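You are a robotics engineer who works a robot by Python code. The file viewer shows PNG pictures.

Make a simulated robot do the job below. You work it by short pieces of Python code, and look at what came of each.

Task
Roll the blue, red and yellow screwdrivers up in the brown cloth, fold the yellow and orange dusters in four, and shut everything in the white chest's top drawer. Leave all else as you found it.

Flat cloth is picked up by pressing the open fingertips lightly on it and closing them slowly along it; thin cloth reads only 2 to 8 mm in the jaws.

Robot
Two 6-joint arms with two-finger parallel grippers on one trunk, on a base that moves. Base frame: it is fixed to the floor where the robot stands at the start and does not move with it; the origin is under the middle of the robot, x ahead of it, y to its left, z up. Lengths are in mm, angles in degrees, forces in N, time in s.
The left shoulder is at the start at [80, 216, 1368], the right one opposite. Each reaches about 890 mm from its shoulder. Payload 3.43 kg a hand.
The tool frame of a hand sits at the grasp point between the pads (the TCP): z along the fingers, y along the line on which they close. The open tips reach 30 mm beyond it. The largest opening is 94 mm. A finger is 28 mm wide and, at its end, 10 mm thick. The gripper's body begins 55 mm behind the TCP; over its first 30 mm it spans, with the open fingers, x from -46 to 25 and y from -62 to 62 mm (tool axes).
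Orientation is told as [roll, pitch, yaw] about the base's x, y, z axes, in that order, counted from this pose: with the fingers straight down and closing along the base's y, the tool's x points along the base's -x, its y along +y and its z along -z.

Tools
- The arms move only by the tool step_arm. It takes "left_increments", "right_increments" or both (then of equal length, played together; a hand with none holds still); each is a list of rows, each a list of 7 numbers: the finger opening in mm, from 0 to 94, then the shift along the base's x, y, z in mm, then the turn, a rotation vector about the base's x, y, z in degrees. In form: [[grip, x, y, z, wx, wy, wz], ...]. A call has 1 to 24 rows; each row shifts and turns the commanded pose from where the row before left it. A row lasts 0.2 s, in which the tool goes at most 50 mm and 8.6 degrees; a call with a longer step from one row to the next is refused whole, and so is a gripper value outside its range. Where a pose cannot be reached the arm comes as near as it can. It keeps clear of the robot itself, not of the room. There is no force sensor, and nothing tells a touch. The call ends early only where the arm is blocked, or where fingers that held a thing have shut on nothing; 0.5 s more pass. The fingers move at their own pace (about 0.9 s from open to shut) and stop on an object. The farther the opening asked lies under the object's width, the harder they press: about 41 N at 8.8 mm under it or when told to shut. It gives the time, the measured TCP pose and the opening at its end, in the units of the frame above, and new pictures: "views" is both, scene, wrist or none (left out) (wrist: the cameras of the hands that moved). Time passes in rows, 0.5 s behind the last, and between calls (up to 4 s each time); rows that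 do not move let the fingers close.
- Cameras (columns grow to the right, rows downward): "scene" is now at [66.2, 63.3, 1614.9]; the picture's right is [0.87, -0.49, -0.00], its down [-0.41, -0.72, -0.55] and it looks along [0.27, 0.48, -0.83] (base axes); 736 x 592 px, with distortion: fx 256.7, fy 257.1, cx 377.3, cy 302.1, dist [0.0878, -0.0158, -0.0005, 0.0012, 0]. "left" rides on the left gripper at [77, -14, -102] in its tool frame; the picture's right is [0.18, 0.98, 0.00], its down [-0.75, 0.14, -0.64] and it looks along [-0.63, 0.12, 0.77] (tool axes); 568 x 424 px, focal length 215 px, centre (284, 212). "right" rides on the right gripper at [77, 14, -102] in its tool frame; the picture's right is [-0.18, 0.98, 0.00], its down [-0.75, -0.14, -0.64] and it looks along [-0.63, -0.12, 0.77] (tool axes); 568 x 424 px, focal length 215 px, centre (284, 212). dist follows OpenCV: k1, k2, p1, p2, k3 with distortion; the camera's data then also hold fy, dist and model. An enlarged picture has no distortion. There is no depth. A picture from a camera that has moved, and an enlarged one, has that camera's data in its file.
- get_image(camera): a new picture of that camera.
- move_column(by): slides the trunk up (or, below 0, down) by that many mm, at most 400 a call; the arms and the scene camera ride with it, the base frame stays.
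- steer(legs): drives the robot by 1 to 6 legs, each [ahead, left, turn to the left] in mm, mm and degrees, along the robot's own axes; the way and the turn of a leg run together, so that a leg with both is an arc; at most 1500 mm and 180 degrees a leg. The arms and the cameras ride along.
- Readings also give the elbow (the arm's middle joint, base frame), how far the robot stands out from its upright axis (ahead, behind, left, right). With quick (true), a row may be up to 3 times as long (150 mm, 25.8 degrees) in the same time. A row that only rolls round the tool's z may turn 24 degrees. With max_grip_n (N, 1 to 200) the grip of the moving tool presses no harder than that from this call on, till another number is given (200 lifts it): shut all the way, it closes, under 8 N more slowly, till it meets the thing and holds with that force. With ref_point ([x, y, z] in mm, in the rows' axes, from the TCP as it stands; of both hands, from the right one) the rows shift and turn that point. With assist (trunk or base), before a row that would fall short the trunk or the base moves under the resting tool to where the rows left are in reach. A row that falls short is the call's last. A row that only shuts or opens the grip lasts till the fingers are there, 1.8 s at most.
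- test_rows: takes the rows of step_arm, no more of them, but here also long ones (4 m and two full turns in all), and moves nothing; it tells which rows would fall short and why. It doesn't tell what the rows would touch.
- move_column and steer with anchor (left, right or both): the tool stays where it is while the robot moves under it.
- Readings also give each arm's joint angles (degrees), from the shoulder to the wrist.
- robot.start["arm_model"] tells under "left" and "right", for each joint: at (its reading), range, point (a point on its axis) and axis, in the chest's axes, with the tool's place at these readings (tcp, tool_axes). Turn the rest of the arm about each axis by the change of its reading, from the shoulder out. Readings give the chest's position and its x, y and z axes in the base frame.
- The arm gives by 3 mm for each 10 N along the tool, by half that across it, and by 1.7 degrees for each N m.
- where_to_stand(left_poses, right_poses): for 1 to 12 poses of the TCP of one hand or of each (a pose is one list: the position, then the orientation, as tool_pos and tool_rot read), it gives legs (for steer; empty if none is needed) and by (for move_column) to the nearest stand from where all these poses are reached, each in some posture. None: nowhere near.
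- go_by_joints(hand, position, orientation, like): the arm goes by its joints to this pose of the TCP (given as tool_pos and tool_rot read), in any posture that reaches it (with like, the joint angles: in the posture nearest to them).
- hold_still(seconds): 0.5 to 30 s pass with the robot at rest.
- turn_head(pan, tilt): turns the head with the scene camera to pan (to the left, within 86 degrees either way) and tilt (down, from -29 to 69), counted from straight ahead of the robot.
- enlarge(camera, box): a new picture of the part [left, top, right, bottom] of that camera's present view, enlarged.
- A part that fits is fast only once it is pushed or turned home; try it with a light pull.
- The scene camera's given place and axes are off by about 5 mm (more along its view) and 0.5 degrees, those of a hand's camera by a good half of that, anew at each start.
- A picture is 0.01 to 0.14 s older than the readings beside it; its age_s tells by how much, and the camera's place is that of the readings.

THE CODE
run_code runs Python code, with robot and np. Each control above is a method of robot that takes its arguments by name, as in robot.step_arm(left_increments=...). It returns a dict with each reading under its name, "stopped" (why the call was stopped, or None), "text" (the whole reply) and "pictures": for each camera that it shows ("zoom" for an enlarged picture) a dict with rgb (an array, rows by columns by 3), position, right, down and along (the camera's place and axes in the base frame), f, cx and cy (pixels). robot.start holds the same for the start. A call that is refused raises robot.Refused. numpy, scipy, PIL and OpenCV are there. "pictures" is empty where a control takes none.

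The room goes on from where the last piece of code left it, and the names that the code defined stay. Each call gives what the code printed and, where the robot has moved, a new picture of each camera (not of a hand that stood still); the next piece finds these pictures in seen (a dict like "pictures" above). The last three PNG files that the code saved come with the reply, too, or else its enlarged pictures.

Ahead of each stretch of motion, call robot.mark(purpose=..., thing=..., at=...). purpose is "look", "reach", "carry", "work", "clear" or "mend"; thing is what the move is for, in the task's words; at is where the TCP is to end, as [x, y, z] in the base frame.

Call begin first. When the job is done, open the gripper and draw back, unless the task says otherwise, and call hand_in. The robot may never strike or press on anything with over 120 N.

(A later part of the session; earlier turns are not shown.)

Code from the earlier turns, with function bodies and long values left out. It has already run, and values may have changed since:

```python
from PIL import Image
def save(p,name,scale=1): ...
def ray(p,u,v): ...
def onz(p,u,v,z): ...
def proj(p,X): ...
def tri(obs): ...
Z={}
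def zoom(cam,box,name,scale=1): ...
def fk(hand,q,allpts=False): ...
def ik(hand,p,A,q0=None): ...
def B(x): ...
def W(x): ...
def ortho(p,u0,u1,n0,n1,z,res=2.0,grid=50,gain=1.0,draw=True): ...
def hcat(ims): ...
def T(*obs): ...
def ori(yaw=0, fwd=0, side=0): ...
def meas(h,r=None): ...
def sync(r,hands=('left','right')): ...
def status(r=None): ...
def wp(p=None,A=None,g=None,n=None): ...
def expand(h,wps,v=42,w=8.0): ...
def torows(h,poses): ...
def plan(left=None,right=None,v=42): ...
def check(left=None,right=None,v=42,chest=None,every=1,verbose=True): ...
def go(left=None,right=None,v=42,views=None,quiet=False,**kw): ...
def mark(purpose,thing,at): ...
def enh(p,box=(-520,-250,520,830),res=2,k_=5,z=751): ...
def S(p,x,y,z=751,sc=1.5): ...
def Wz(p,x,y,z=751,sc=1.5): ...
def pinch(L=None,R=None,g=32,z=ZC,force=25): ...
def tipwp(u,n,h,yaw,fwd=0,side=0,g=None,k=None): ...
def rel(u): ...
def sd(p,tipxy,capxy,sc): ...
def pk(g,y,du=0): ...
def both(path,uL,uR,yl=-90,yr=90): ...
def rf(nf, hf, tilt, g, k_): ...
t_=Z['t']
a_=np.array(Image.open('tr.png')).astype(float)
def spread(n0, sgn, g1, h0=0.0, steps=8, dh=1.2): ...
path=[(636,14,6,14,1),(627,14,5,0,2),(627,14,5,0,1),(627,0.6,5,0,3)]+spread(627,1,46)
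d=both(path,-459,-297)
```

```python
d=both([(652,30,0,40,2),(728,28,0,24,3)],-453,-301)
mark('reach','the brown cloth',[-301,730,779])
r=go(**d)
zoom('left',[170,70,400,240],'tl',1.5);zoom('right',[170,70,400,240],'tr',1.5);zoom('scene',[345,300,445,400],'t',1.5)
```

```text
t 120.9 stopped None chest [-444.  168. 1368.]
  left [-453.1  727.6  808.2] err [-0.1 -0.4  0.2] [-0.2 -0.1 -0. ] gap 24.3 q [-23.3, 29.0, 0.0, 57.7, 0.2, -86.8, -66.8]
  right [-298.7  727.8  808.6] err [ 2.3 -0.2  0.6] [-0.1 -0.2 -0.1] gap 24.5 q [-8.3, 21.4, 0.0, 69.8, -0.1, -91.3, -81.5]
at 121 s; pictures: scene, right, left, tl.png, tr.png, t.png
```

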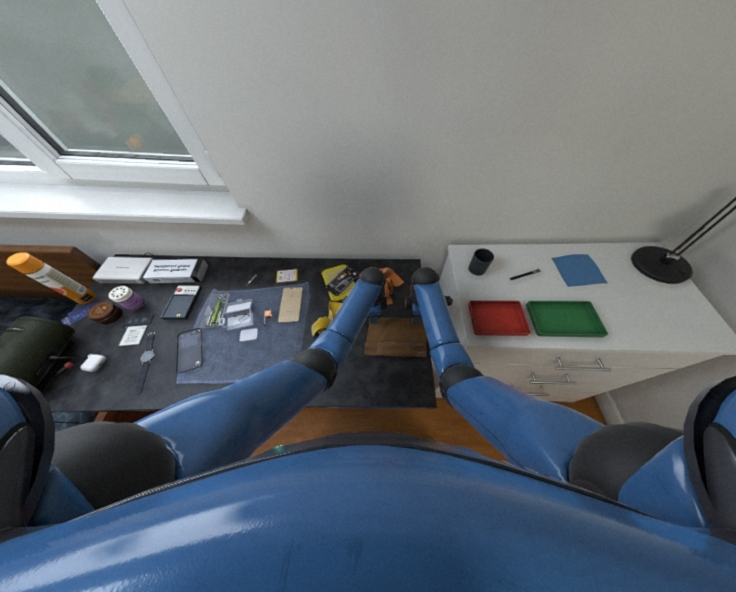

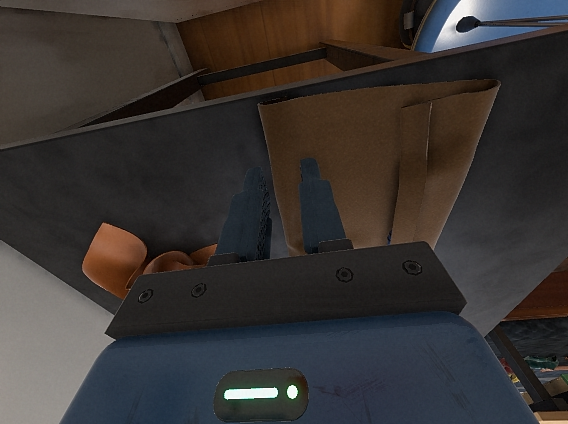

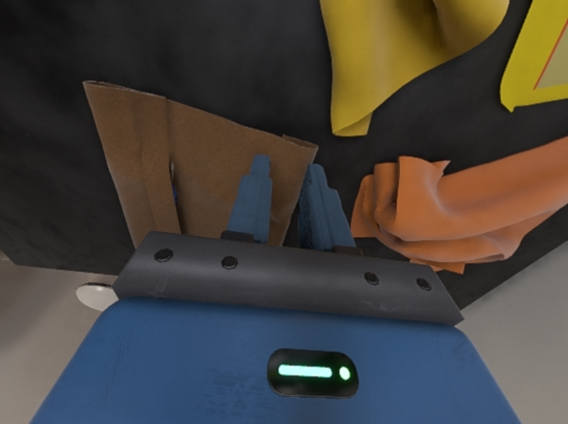

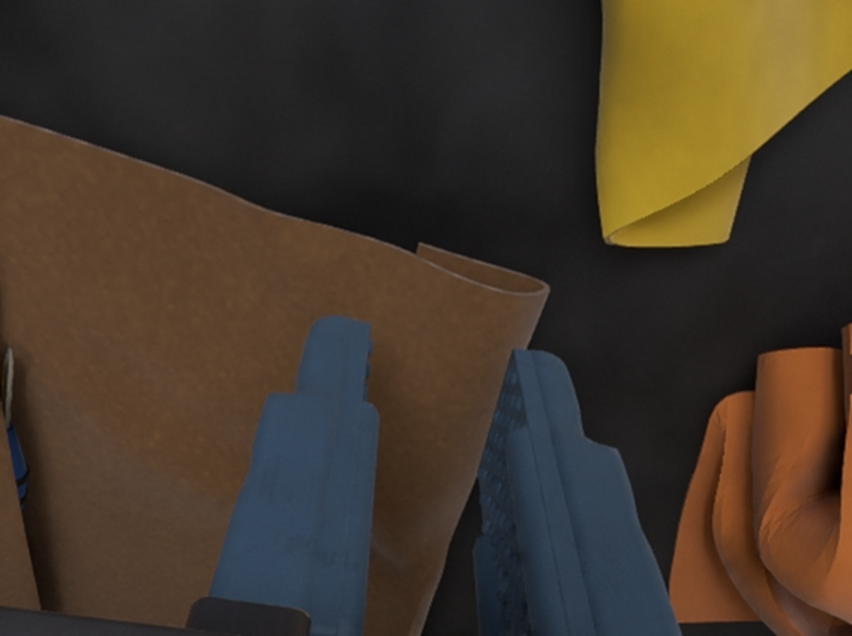

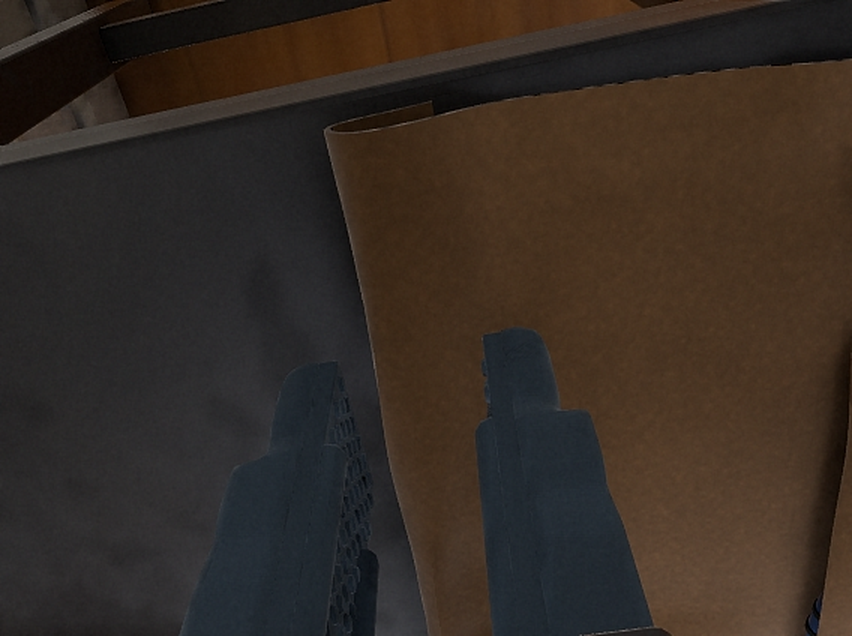

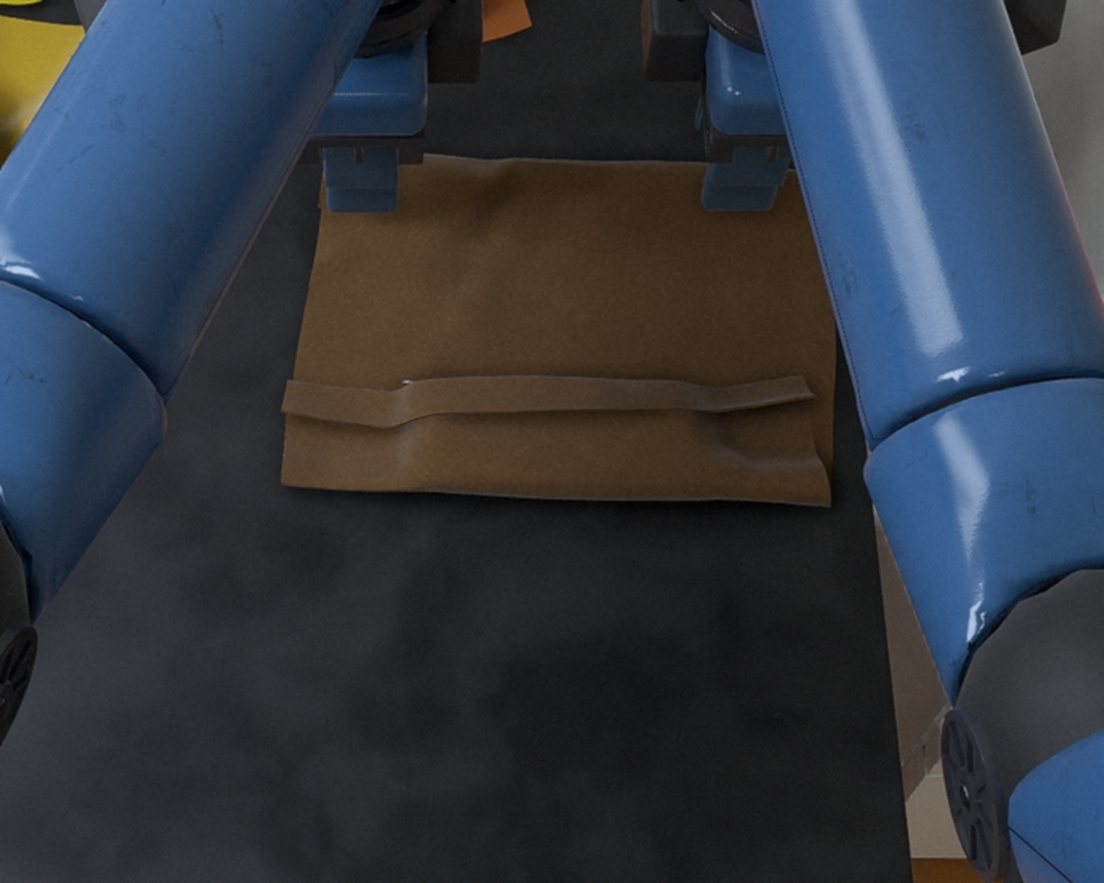

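```python
print('L',Wz(Z['tl'],548,290,754),Wz(Z['tl'],420,243,751),Wz(Z['tl'],490,440,754),'R',Wz(Z['tr'],327,132,754),Wz(Z['tr'],432,101,751),Wz(Z['tr'],372,350,754))
print('rear',S(Z['t'],560,497,756),'crease',S(Z['t'],560,376,762))
rt=[tipwp(-380,617,30,90,g=64,k=4),tipwp(-380,617,5.5,90,k=3)]
gs=np.linspace(64,36,6)
for i in range(1,7): rt.append(tipwp(-380,585+gs[i-1]/2,5.5,90,g=gs[min(i,5)],k=1))
rt+=[tipwp(-380,602,4.5,90,g=24,k=2),tipwp(-380,600,2.4,90,g=10,k=3),wp(n=3)]
mark('work','the brown cloth with the screwdrivers',[-380,600,782])
r=go(left=[tipwp(-485,730,30,-90,k=2)],right=rt,max_grip_n=25)
zoom('right',[150,20,420,240],'tr',1.5);zoom('left',[40,50,280,250],'tl',1.5)
```

```text
L [-469.6  750.6  754. ] [-473.1  723.3  751. ] [-431.8  747.6  754. ] R [-255.   736.2  754. ] [-254.2  716.8  751. ] [-298.5  737.9  754. ]
rear [-376.6  589.1  756. ] crease [-375.2  637.2  762. ]
t 126.4 stopped None chest [-444.  168. 1368.]
  left [-485.   729.6  810. ] err [-0.  -0.4  0. ] [-0.2 -0.1 -0. ] gap 24.3 q [-20.0, 26.8, 0.0, 61.6, 0.1, -88.5, -70.1]
  right [-378.3  600.2  785.3] err [1.7 0.2 2.9] [-0.2  0.  -0.1] gap 29.1 q [-23.0, 4.2, 0.0, 89.1, 0.1, -93.4, -66.8]
at 127 s; pictures: scene, right, left, tr.png, tl.png
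```

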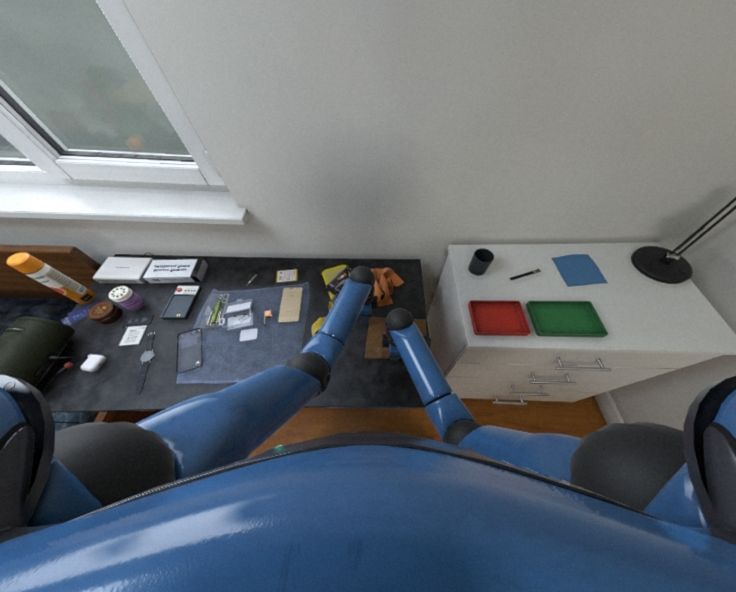

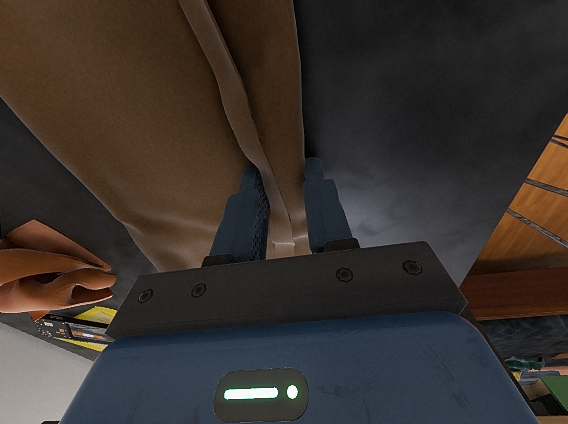

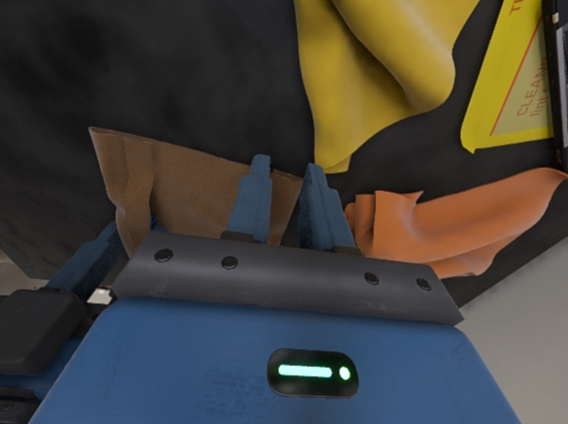

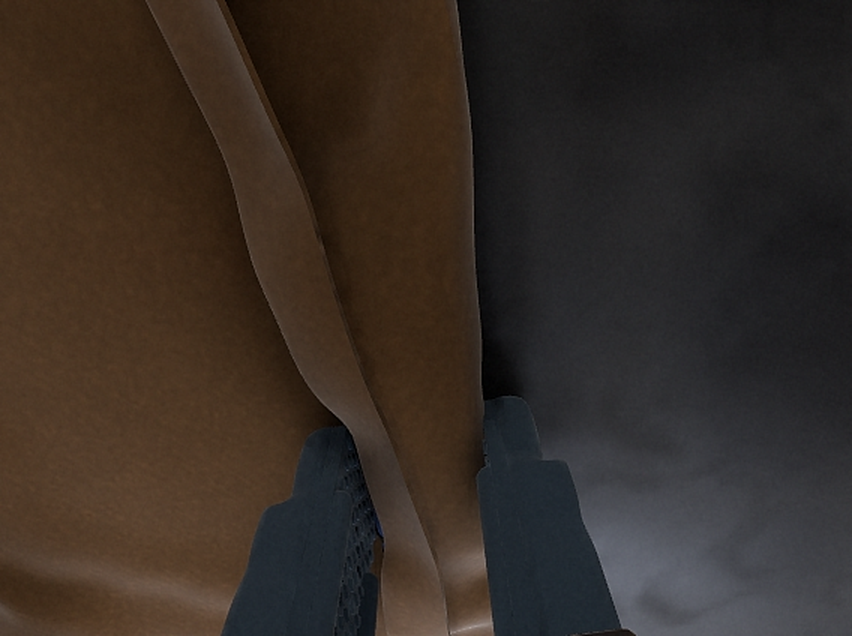

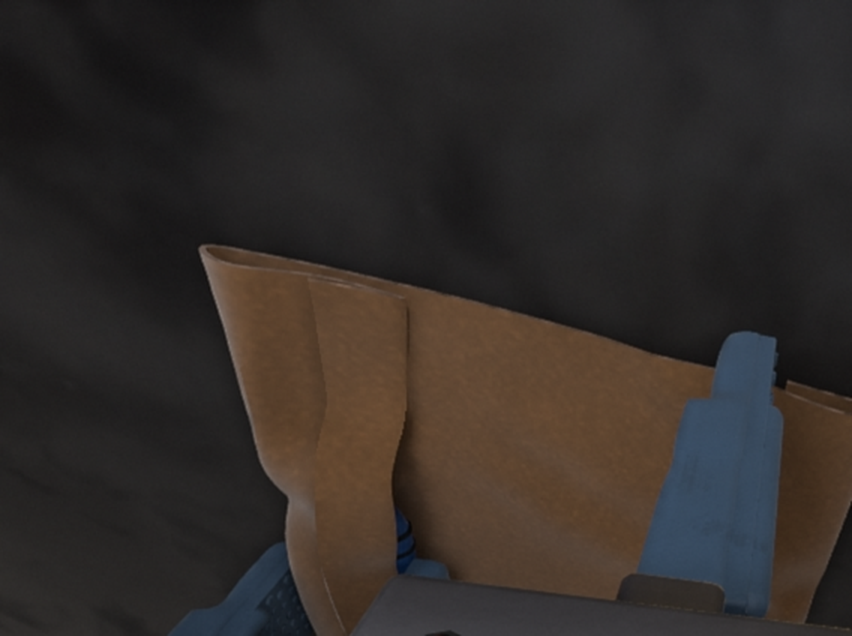

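```python
mark('reach','the brown cloth',[-290,728,779])
rt=[wp(g=38,n=1),tipwp(-380,603,40,90,g=40,k=2),tipwp(-290,728,28,87,g=22,k=4)]
lf=[wp(n=3),tipwp(-441,739,28,-93,g=22,k=4)]
r=go(left=lf,right=rt)
zoom('left',[170,70,400,240],'tl',1.5);zoom('right',[170,70,400,240],'tr',1.5);zoom('scene',[345,300,445,400],'t',1.5)
```

```text
t 129.7 stopped None chest [-444.  169. 1368.]
  left [-441.5  738.9  807.9] err [-0.5 -0.1 -0.1] [0.2 0.1 0.2] gap 21.5 q [-24.1, 32.0, 0.0, 52.6, -0.1, -84.4, -68.8]
  right [-288.8  727.3  808.2] err [ 1.2 -0.7  0.2] [ 0.   0.1 -0.2] gap 22.0 q [-7.1, 20.8, 0.0, 70.7, 0.1, -91.4, -79.7]
at 130 s; pictures: scene, right, left, tl.png, tr.png, t.png
```

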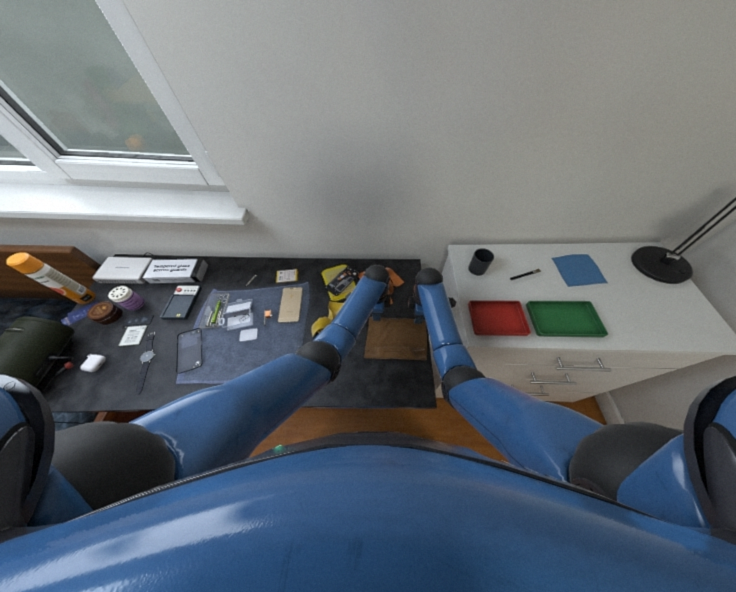

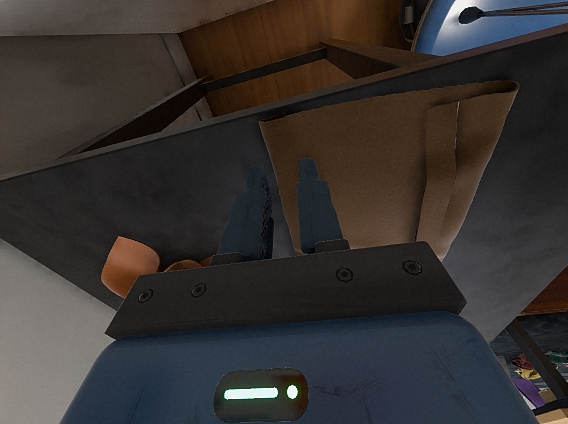

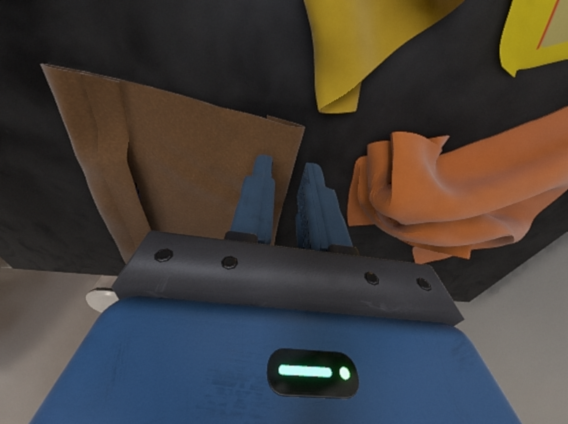

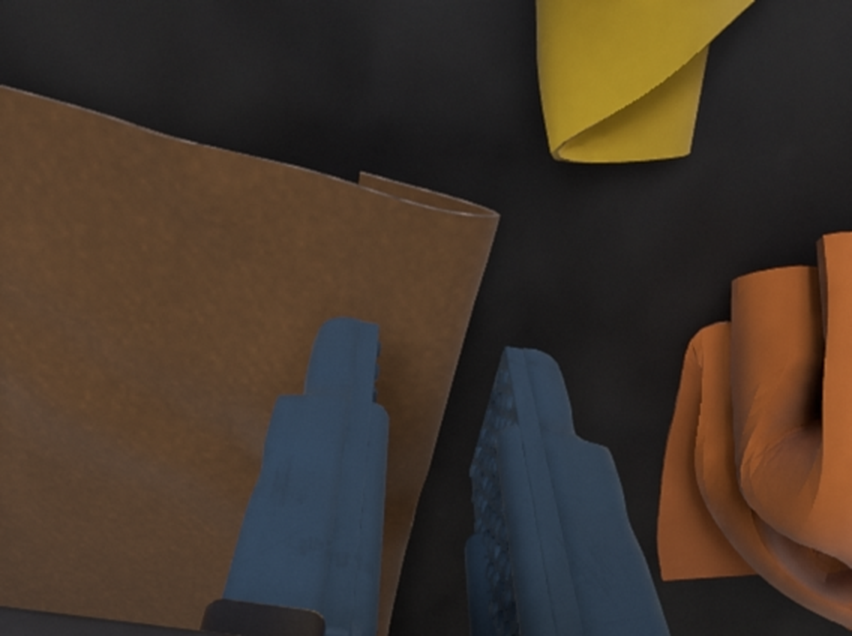

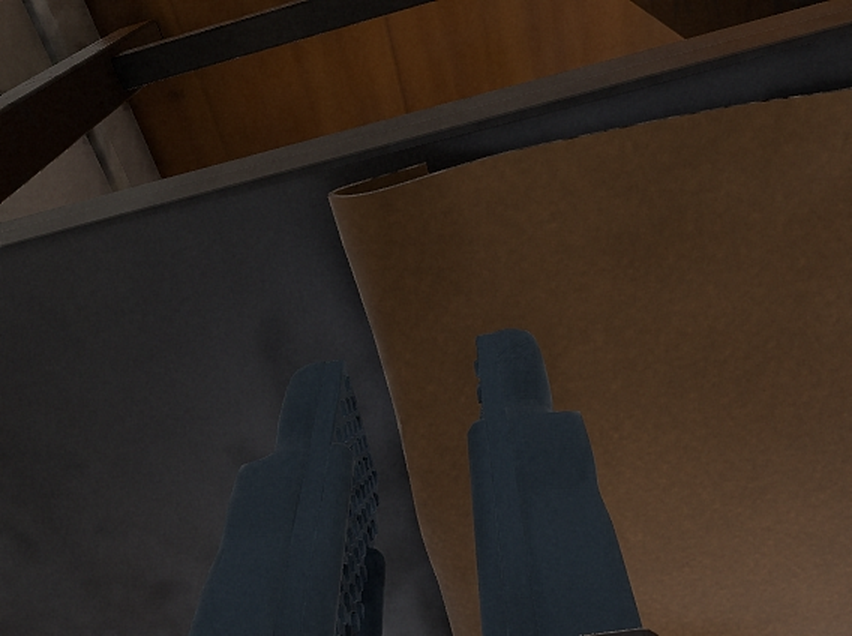

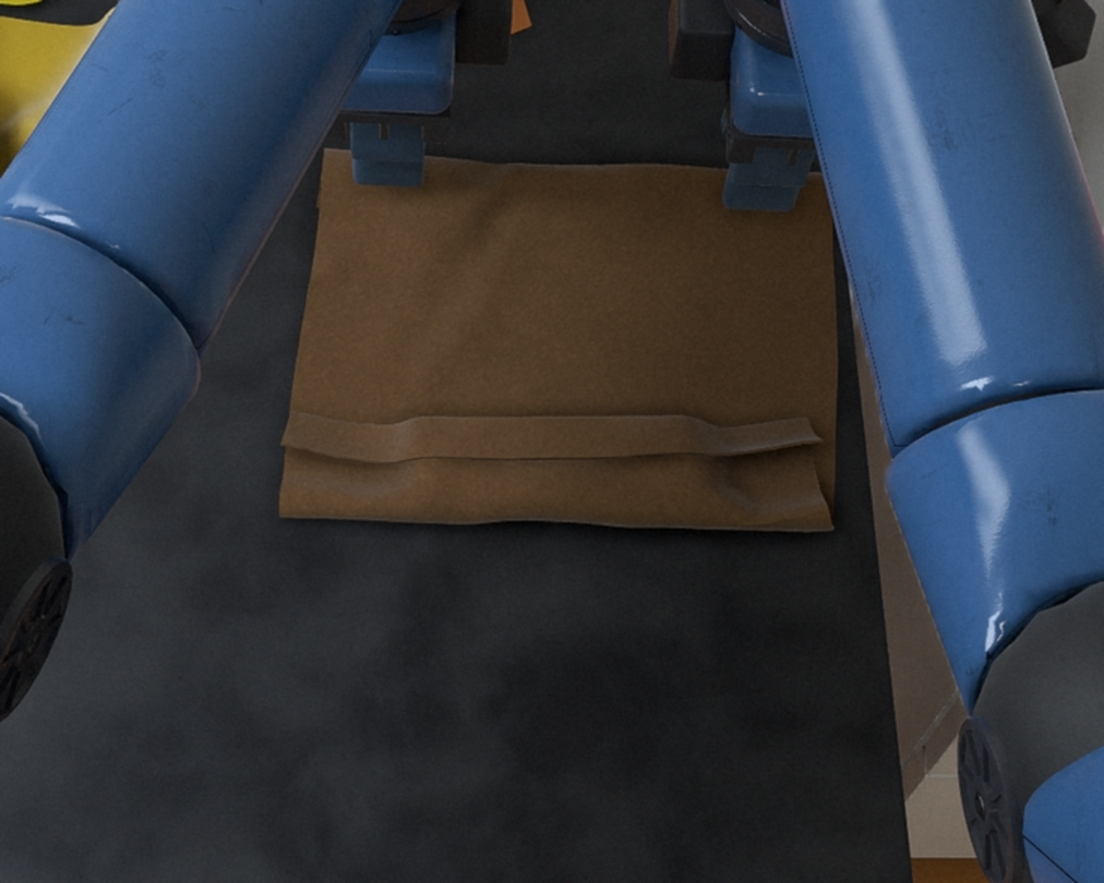

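```python
print('L',Wz(Z['tl'],498,214,753),Wz(Z['tl'],458,360,753),Wz(Z['tl'],440,440,753),'R',Wz(Z['tr'],330,195,754),Wz(Z['tr'],378,350,754),Wz(Z['tr'],402,440,754))
print('rear',S(Z['t'],560,521,756),'crease',S(Z['t'],560,416,764))
r=pinch([-441,737.5],[-290,728],g=22,z=779.3,force=15)
zoom('left',[200,90,400,240],'tl',1.5);zoom('right',[170,90,370,240],'tr',1.5)
```

```text
L [-470.3  750.1  753. ] [-438.5  747.6  753. ] [-417.3  746.8  753. ] R [-255.3  736.3  754. ] [-288.3  736.3  754. ] [-311.9  737.1  754. ]
rear [-376.9  579.7  756. ] crease [-376.   619.7  764. ]
t 132.5 stopped None chest [-444.  168. 1368.]
  left [-440.6  737.4  782.7] err [ 0.4 -0.1  3.4] [ 0.3 -0.2  0.1] gap 2.3 q [-24.1, 33.7, 0.0, 44.8, 0.1, -78.2, -68.8]
  right [-289.4  727.5  781.9] err [ 0.6 -0.5  2.6] [ 0.4  0.2 -0.1] gap 6.8 q [-7.1, 21.5, 0.0, 64.7, 0.2, -85.8, -79.7]
at 133 s; pictures: scene, right, left, tl.png, tr.png
```

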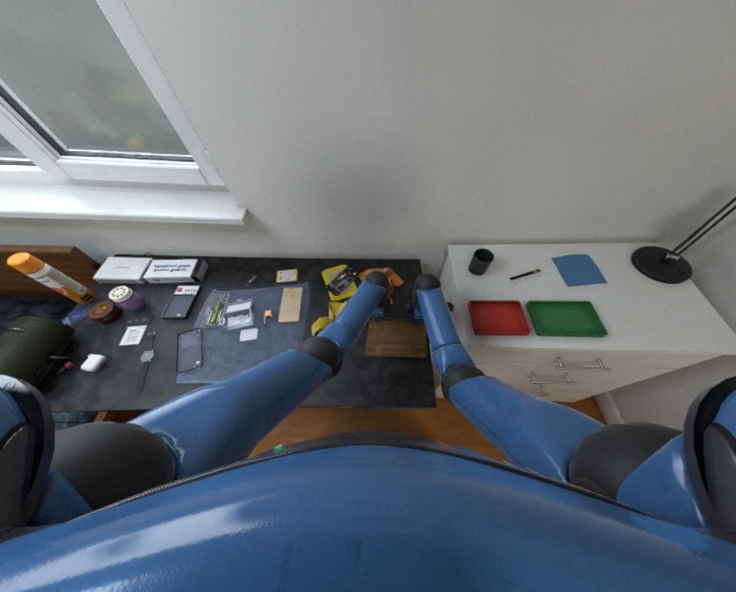

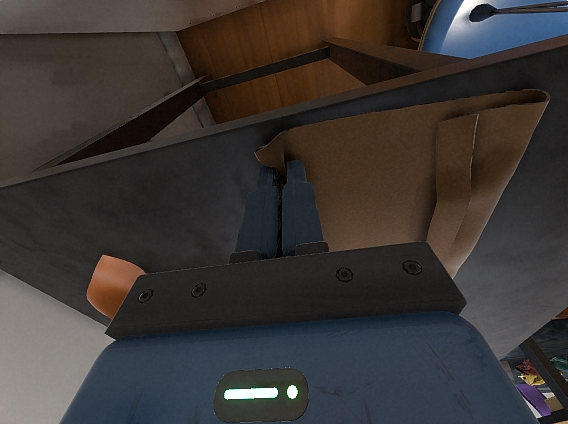

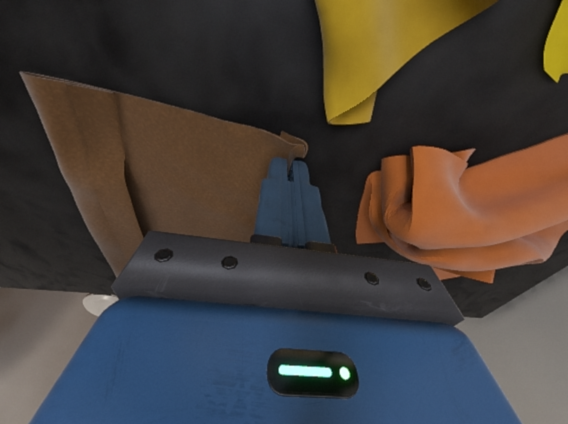

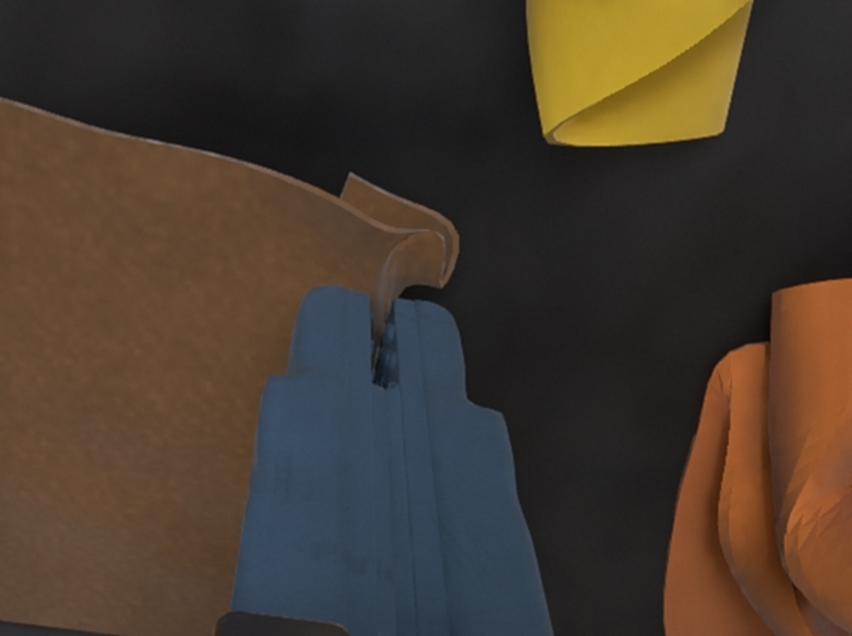

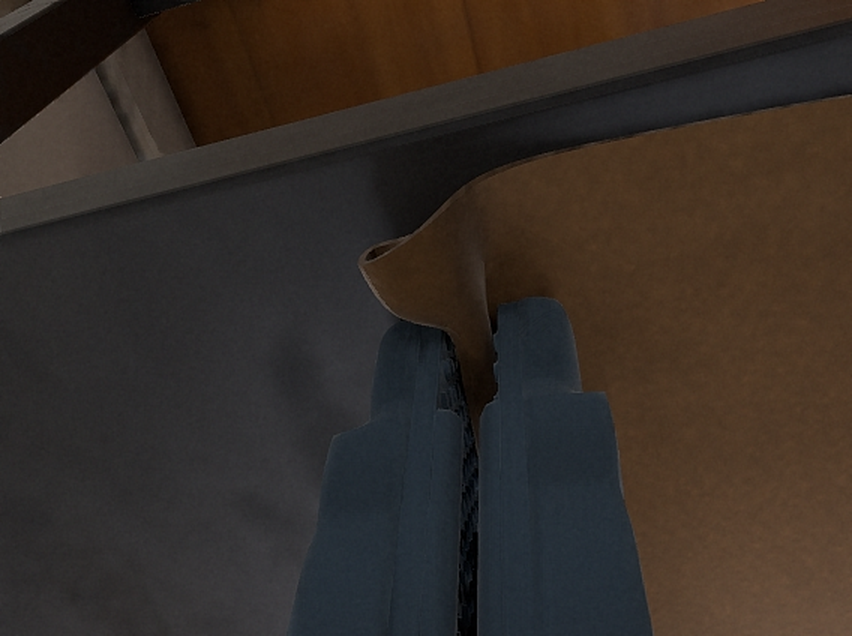

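```python
print(Wz(seen['right'],547,93,755,1),Wz(seen['right'],439,122,760,1),Wz(seen['left'],20,72,755,1),Wz(seen['left'],118,93,755,1))
path=[(712,40,4,2),(665,78,10,3),(612,78,18,3),(575,50,24,3),(556,24,26,2)]
lf=[tipwp(u_,n_+dn,h_,-92,f_,k=k_) for (n_,h_,f_,k_),dn,u_ in zip(path,(9,8,6,5,4),(-443,-447,-450,-452,-453))]
rt=[tipwp(u_+151,n_,h_,88,f_,k=k_) for (n_,h_,f_,k_),u_ in zip(path,(-443,-447,-450,-452,-453))]
mark('work','the brown cloth',rt[-1]['p'])
if check(left=lf,right=rt): r=go(left=lf,right=rt)
zoom('left',[200,70,430,240],'tl',1.5);zoom('right',[140,70,370,240],'tr',1.5);zoom('scene',[345,300,445,400],'t',1.5)
```

```text
[-270.4  579.5  755. ] [-270.6  634.5  760. ] [-485.4  596.6  755. ] [-482.   642.3  755. ]
left 13 rows; bad [] min [-45. -10.   0.  56. -19. -94. -68.] max [-25.  29.   0. 105.  -1. -75. -45.] maxstep 10.0
right 13 rows; bad [] min [-20. -22.   0.  72.  -9. -96. -80.] max [ -8.  18.   0. 115.  -0. -66. -66.] maxstep 8.0
t 136.0 stopped None chest [-444.  168. 1368.]
  left [-452.8  545.7  801.2] err [ 0.2 -1.2  0.2] [-0.1  0.1  0.2] gap 2.3 q [-45.0, -9.8, 0.0, 103.1, -18.8, -75.3, -44.9]
  right [-300.7  542.   802.2] err [ 1.3 -0.8  1.2] [-0.2  0.1 -0.1] gap 3.4 q [-19.4, -22.1, 0.0, 113.1, -9.1, -66.7, -66.6]
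at 136 s; pictures: scene, right, left, tl.png, tr.png, t.png
```

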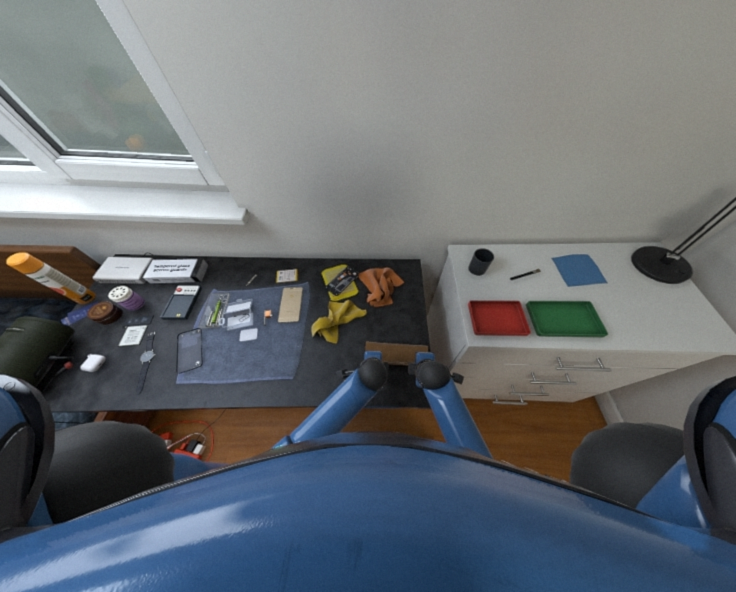

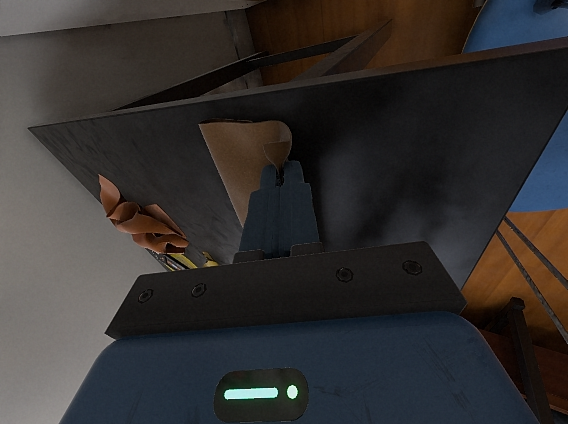

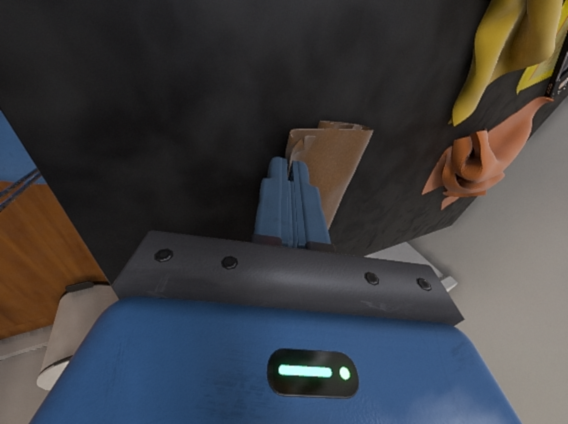

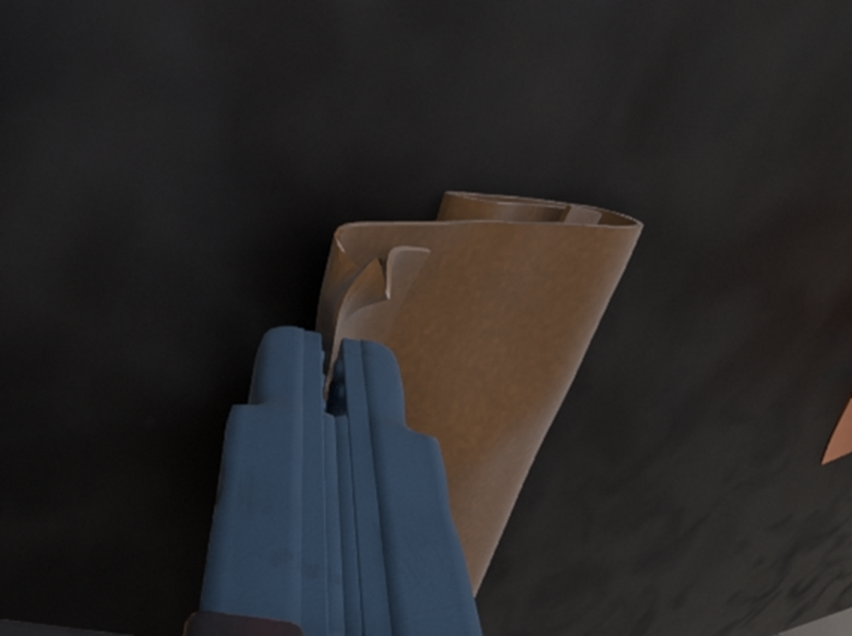

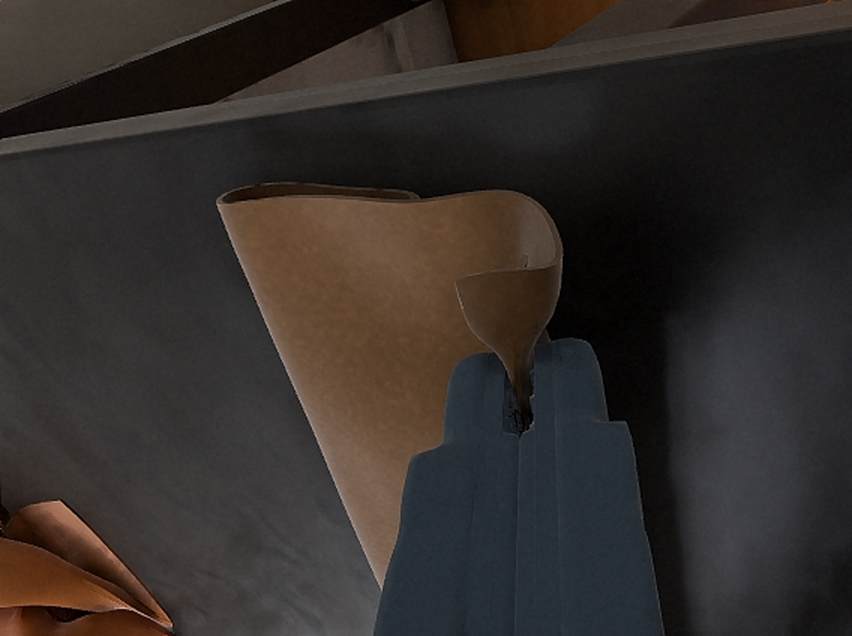

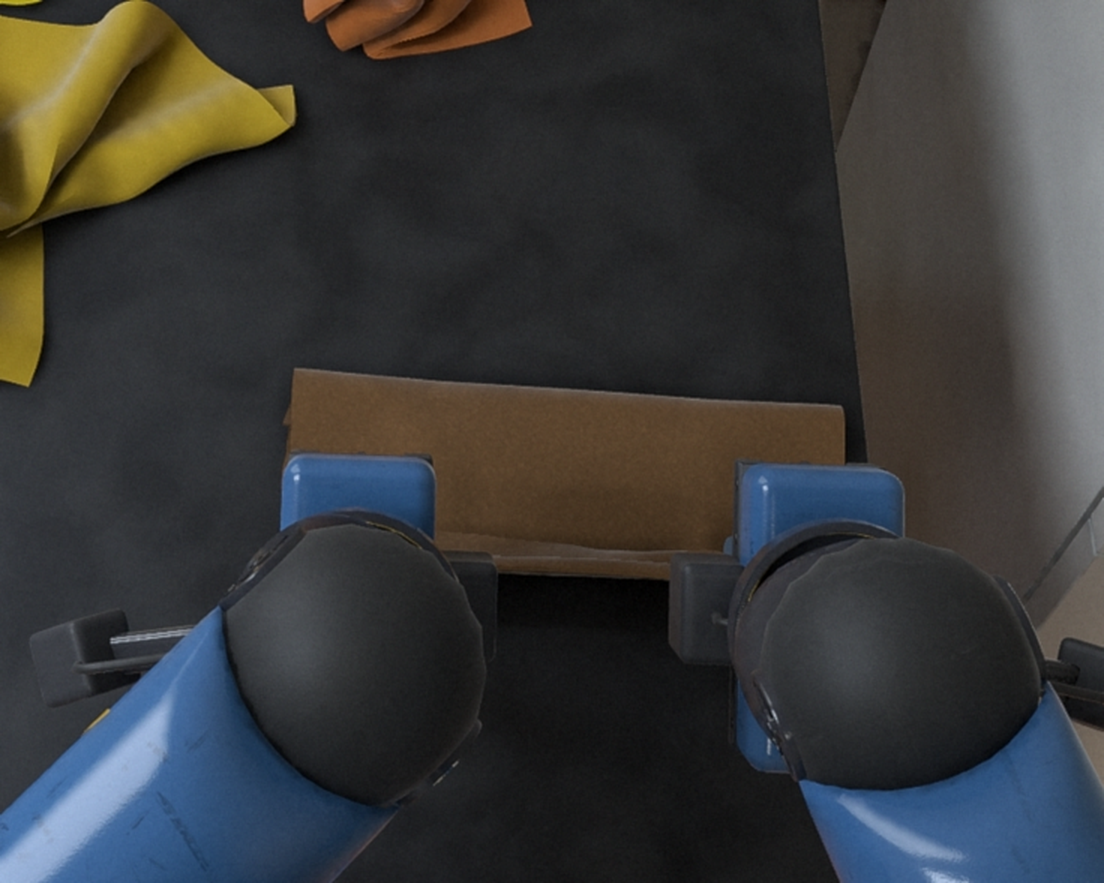

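```python
path=[(547,17,40,0,2),(547,17,42,20,1),(547,17,42,20,1),(528,40,35,24,2),(520,75,15,40,3)]
lf=[tipwp(-453,n_+4,h_,-92,f_,g=g_,k=k_) for (n_,h_,f_,g_,k_) in path]
rt=[tipwp(-302,n_,h_,88,f_,g=g_,k=k_) for (n_,h_,f_,g_,k_) in path]
lf[-1]=tipwp(-510,525,70,-90,10,g=40,k=4);rt[-1]=tipwp(-290,520,70,88,10,g=50,k=4)
mark('clear','the brown cloth',rt[-1]['p'])
if check(left=lf,right=rt): r=go(left=lf,right=rt)
zoom('left',[260,100,460,250],'tl',1.5);zoom('right',[120,80,340,250],'tr',1.5);zoom('scene',[345,310,445,400],'t',1.5)
```

```text
left 10 rows; bad [] min [-55. -16.   0. 100. -38. -96. -59.] max [-32. -12.   0. 116.  -5. -63. -26.] maxstep 9.0
right 10 rows; bad [] min [-27. -31.   0. 109. -26. -94. -73.] max [-15. -18.   0. 122.  -3. -44. -47.] maxstep 10.0
t 139.3 stopped None chest [-444.  169. 1368.]
  left [-510.9  519.9  848.1] err [-0.9  0.1 -1.4] [ 0.  -0.1  0.1] gap 40.3 q [-32.3, -11.8, 0.0, 116.5, -5.3, -96.1, -58.6]
  right [-287.8  514.7  849.6] err [ 2.2 -0.1  0.1] [-0.2 -0.1 -0. ] gap 50.4 q [-14.5, -18.3, 0.0, 122.1, -2.6, -94.2, -73.9]
at 139 s; pictures: scene, right, left, tl.png, tr.png, t.png
```

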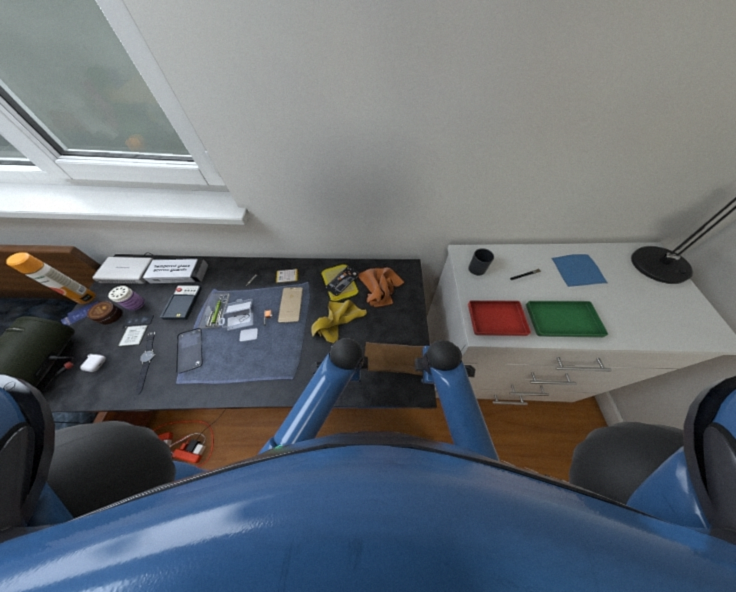

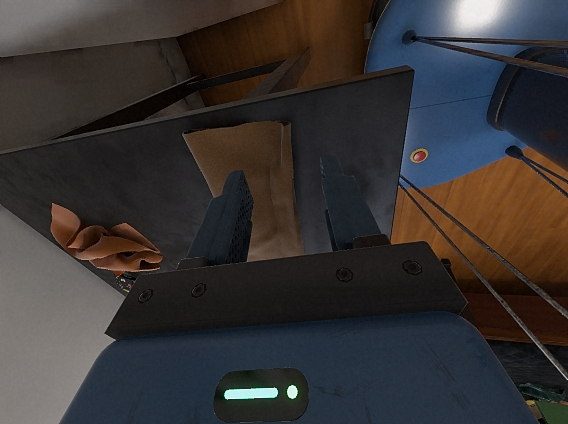

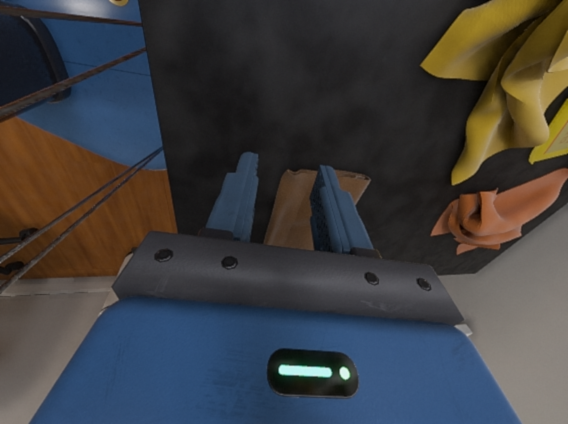

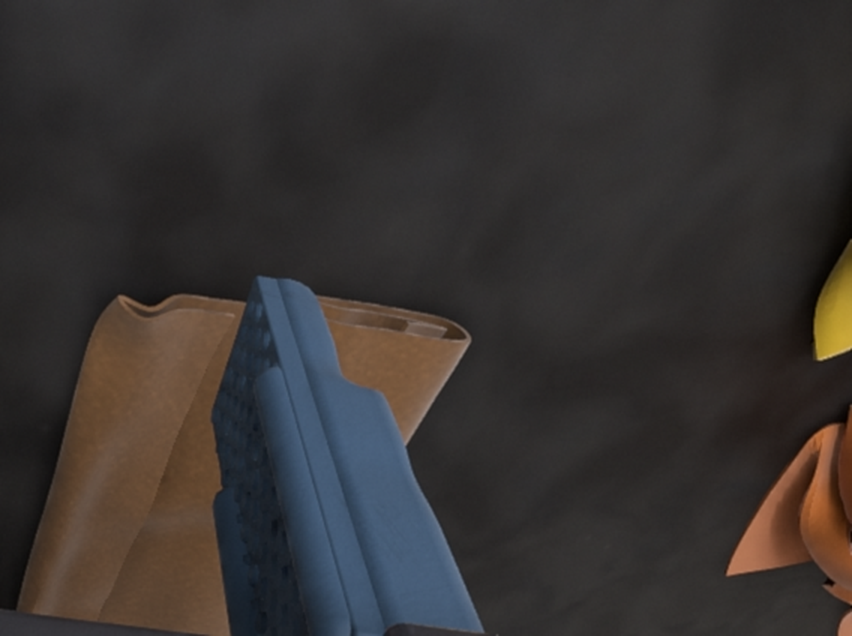

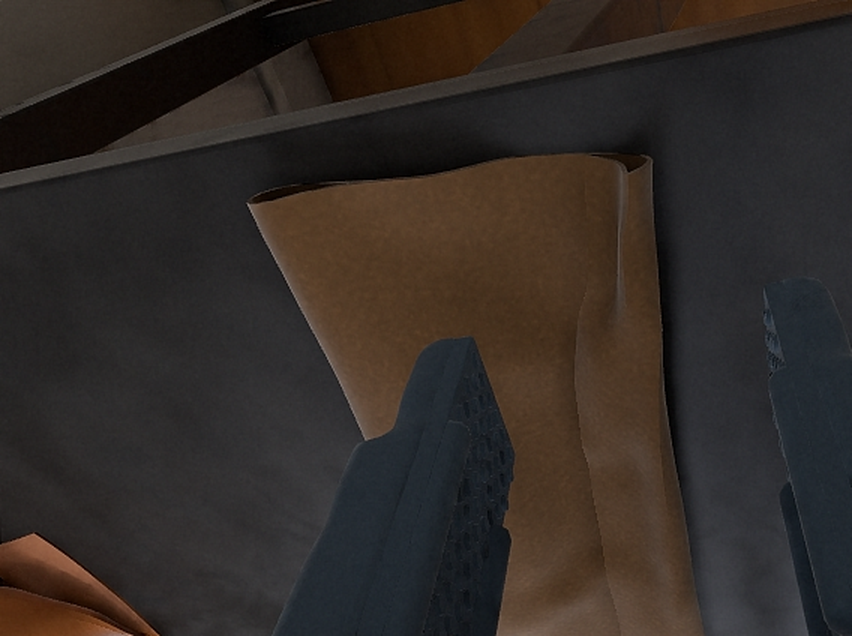

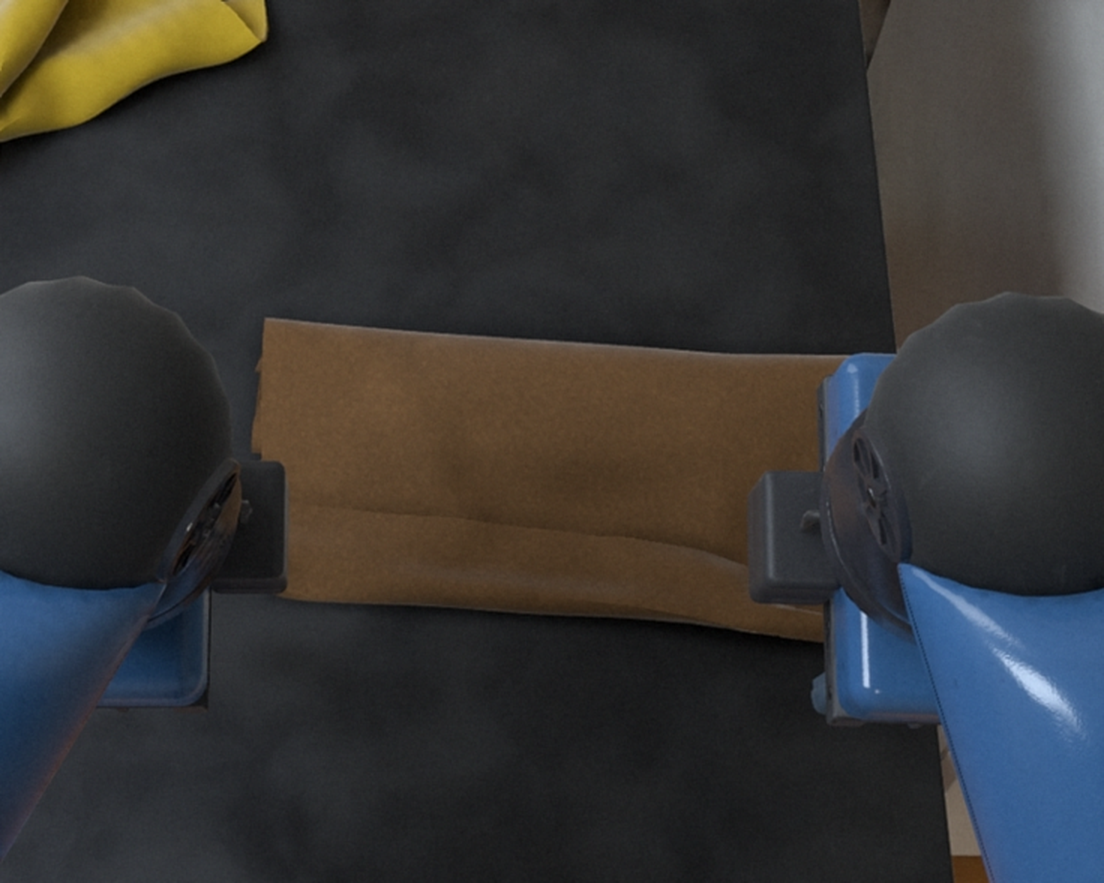

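```python
print(S(Z['t'],560,341,757),S(Z['t'],560,617,754),S(Z['t'],265,319,757),S(Z['t'],255,452,757), Wz(Z['tr'],248,205,756),Wz(Z['tl'],470,340,756))
lf=[tipwp(-380,609,45,-93,g=58,k=4),tipwp(-379,609,3,-93,k=3),wp(g=40,n=3),wp(g=0,n=1)]
rt=[tipwp(-250,500,75,88,10,g=50,k=3)]
mark('reach','the brown cloth roll',[-379,609,783])
if check(left=lf,right=rt): r=go(left=lf,right=rt,max_grip_n=20)
zoom('left',[150,0,430,240],'tl',1.5);zoom('right',[120,100,340,270],'tr',1.5)
```

```text
[-375.4  631.2  757. ] [-378.8  532.3  754. ] [-481.4  639.5  757. ] [-483.7  589.4  757. ] [-265.4  630.3  756. ] [-477.7  646.3  756. ]
left 11 rows; bad [] min [-38.  -5.   0.  72.  -4. -99. -57.] max [-34.  17.   0. 109.   0. -89. -55.] maxstep 11.0
right 11 rows; bad [] min [-12. -23.   0. 123.  -2. -94. -82.] max [ -6. -20.   0. 126.  -1. -93. -76.] maxstep 3.0
t 144.4 stopped None chest [-444.  168. 1368.]
  left [-378.8  609.4  785.7] err [0.2 0.4 2.7] [ 0.2 -0.2 -0.2] gap 15.0 q [-37.9, 16.8, 0.0, 72.5, 0.1, -89.1, -55.3]
  right [-248.5  494.5  854.5] err [ 1.5 -0.3 -0. ] [-0.1 -0.1 -0. ] gap 50.4 q [-5.4, -22.7, 0.0, 126.0, -1.1, -93.5, -82.6]
at 145 s; pictures: scene, right, left, tl.png, tr.png
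```

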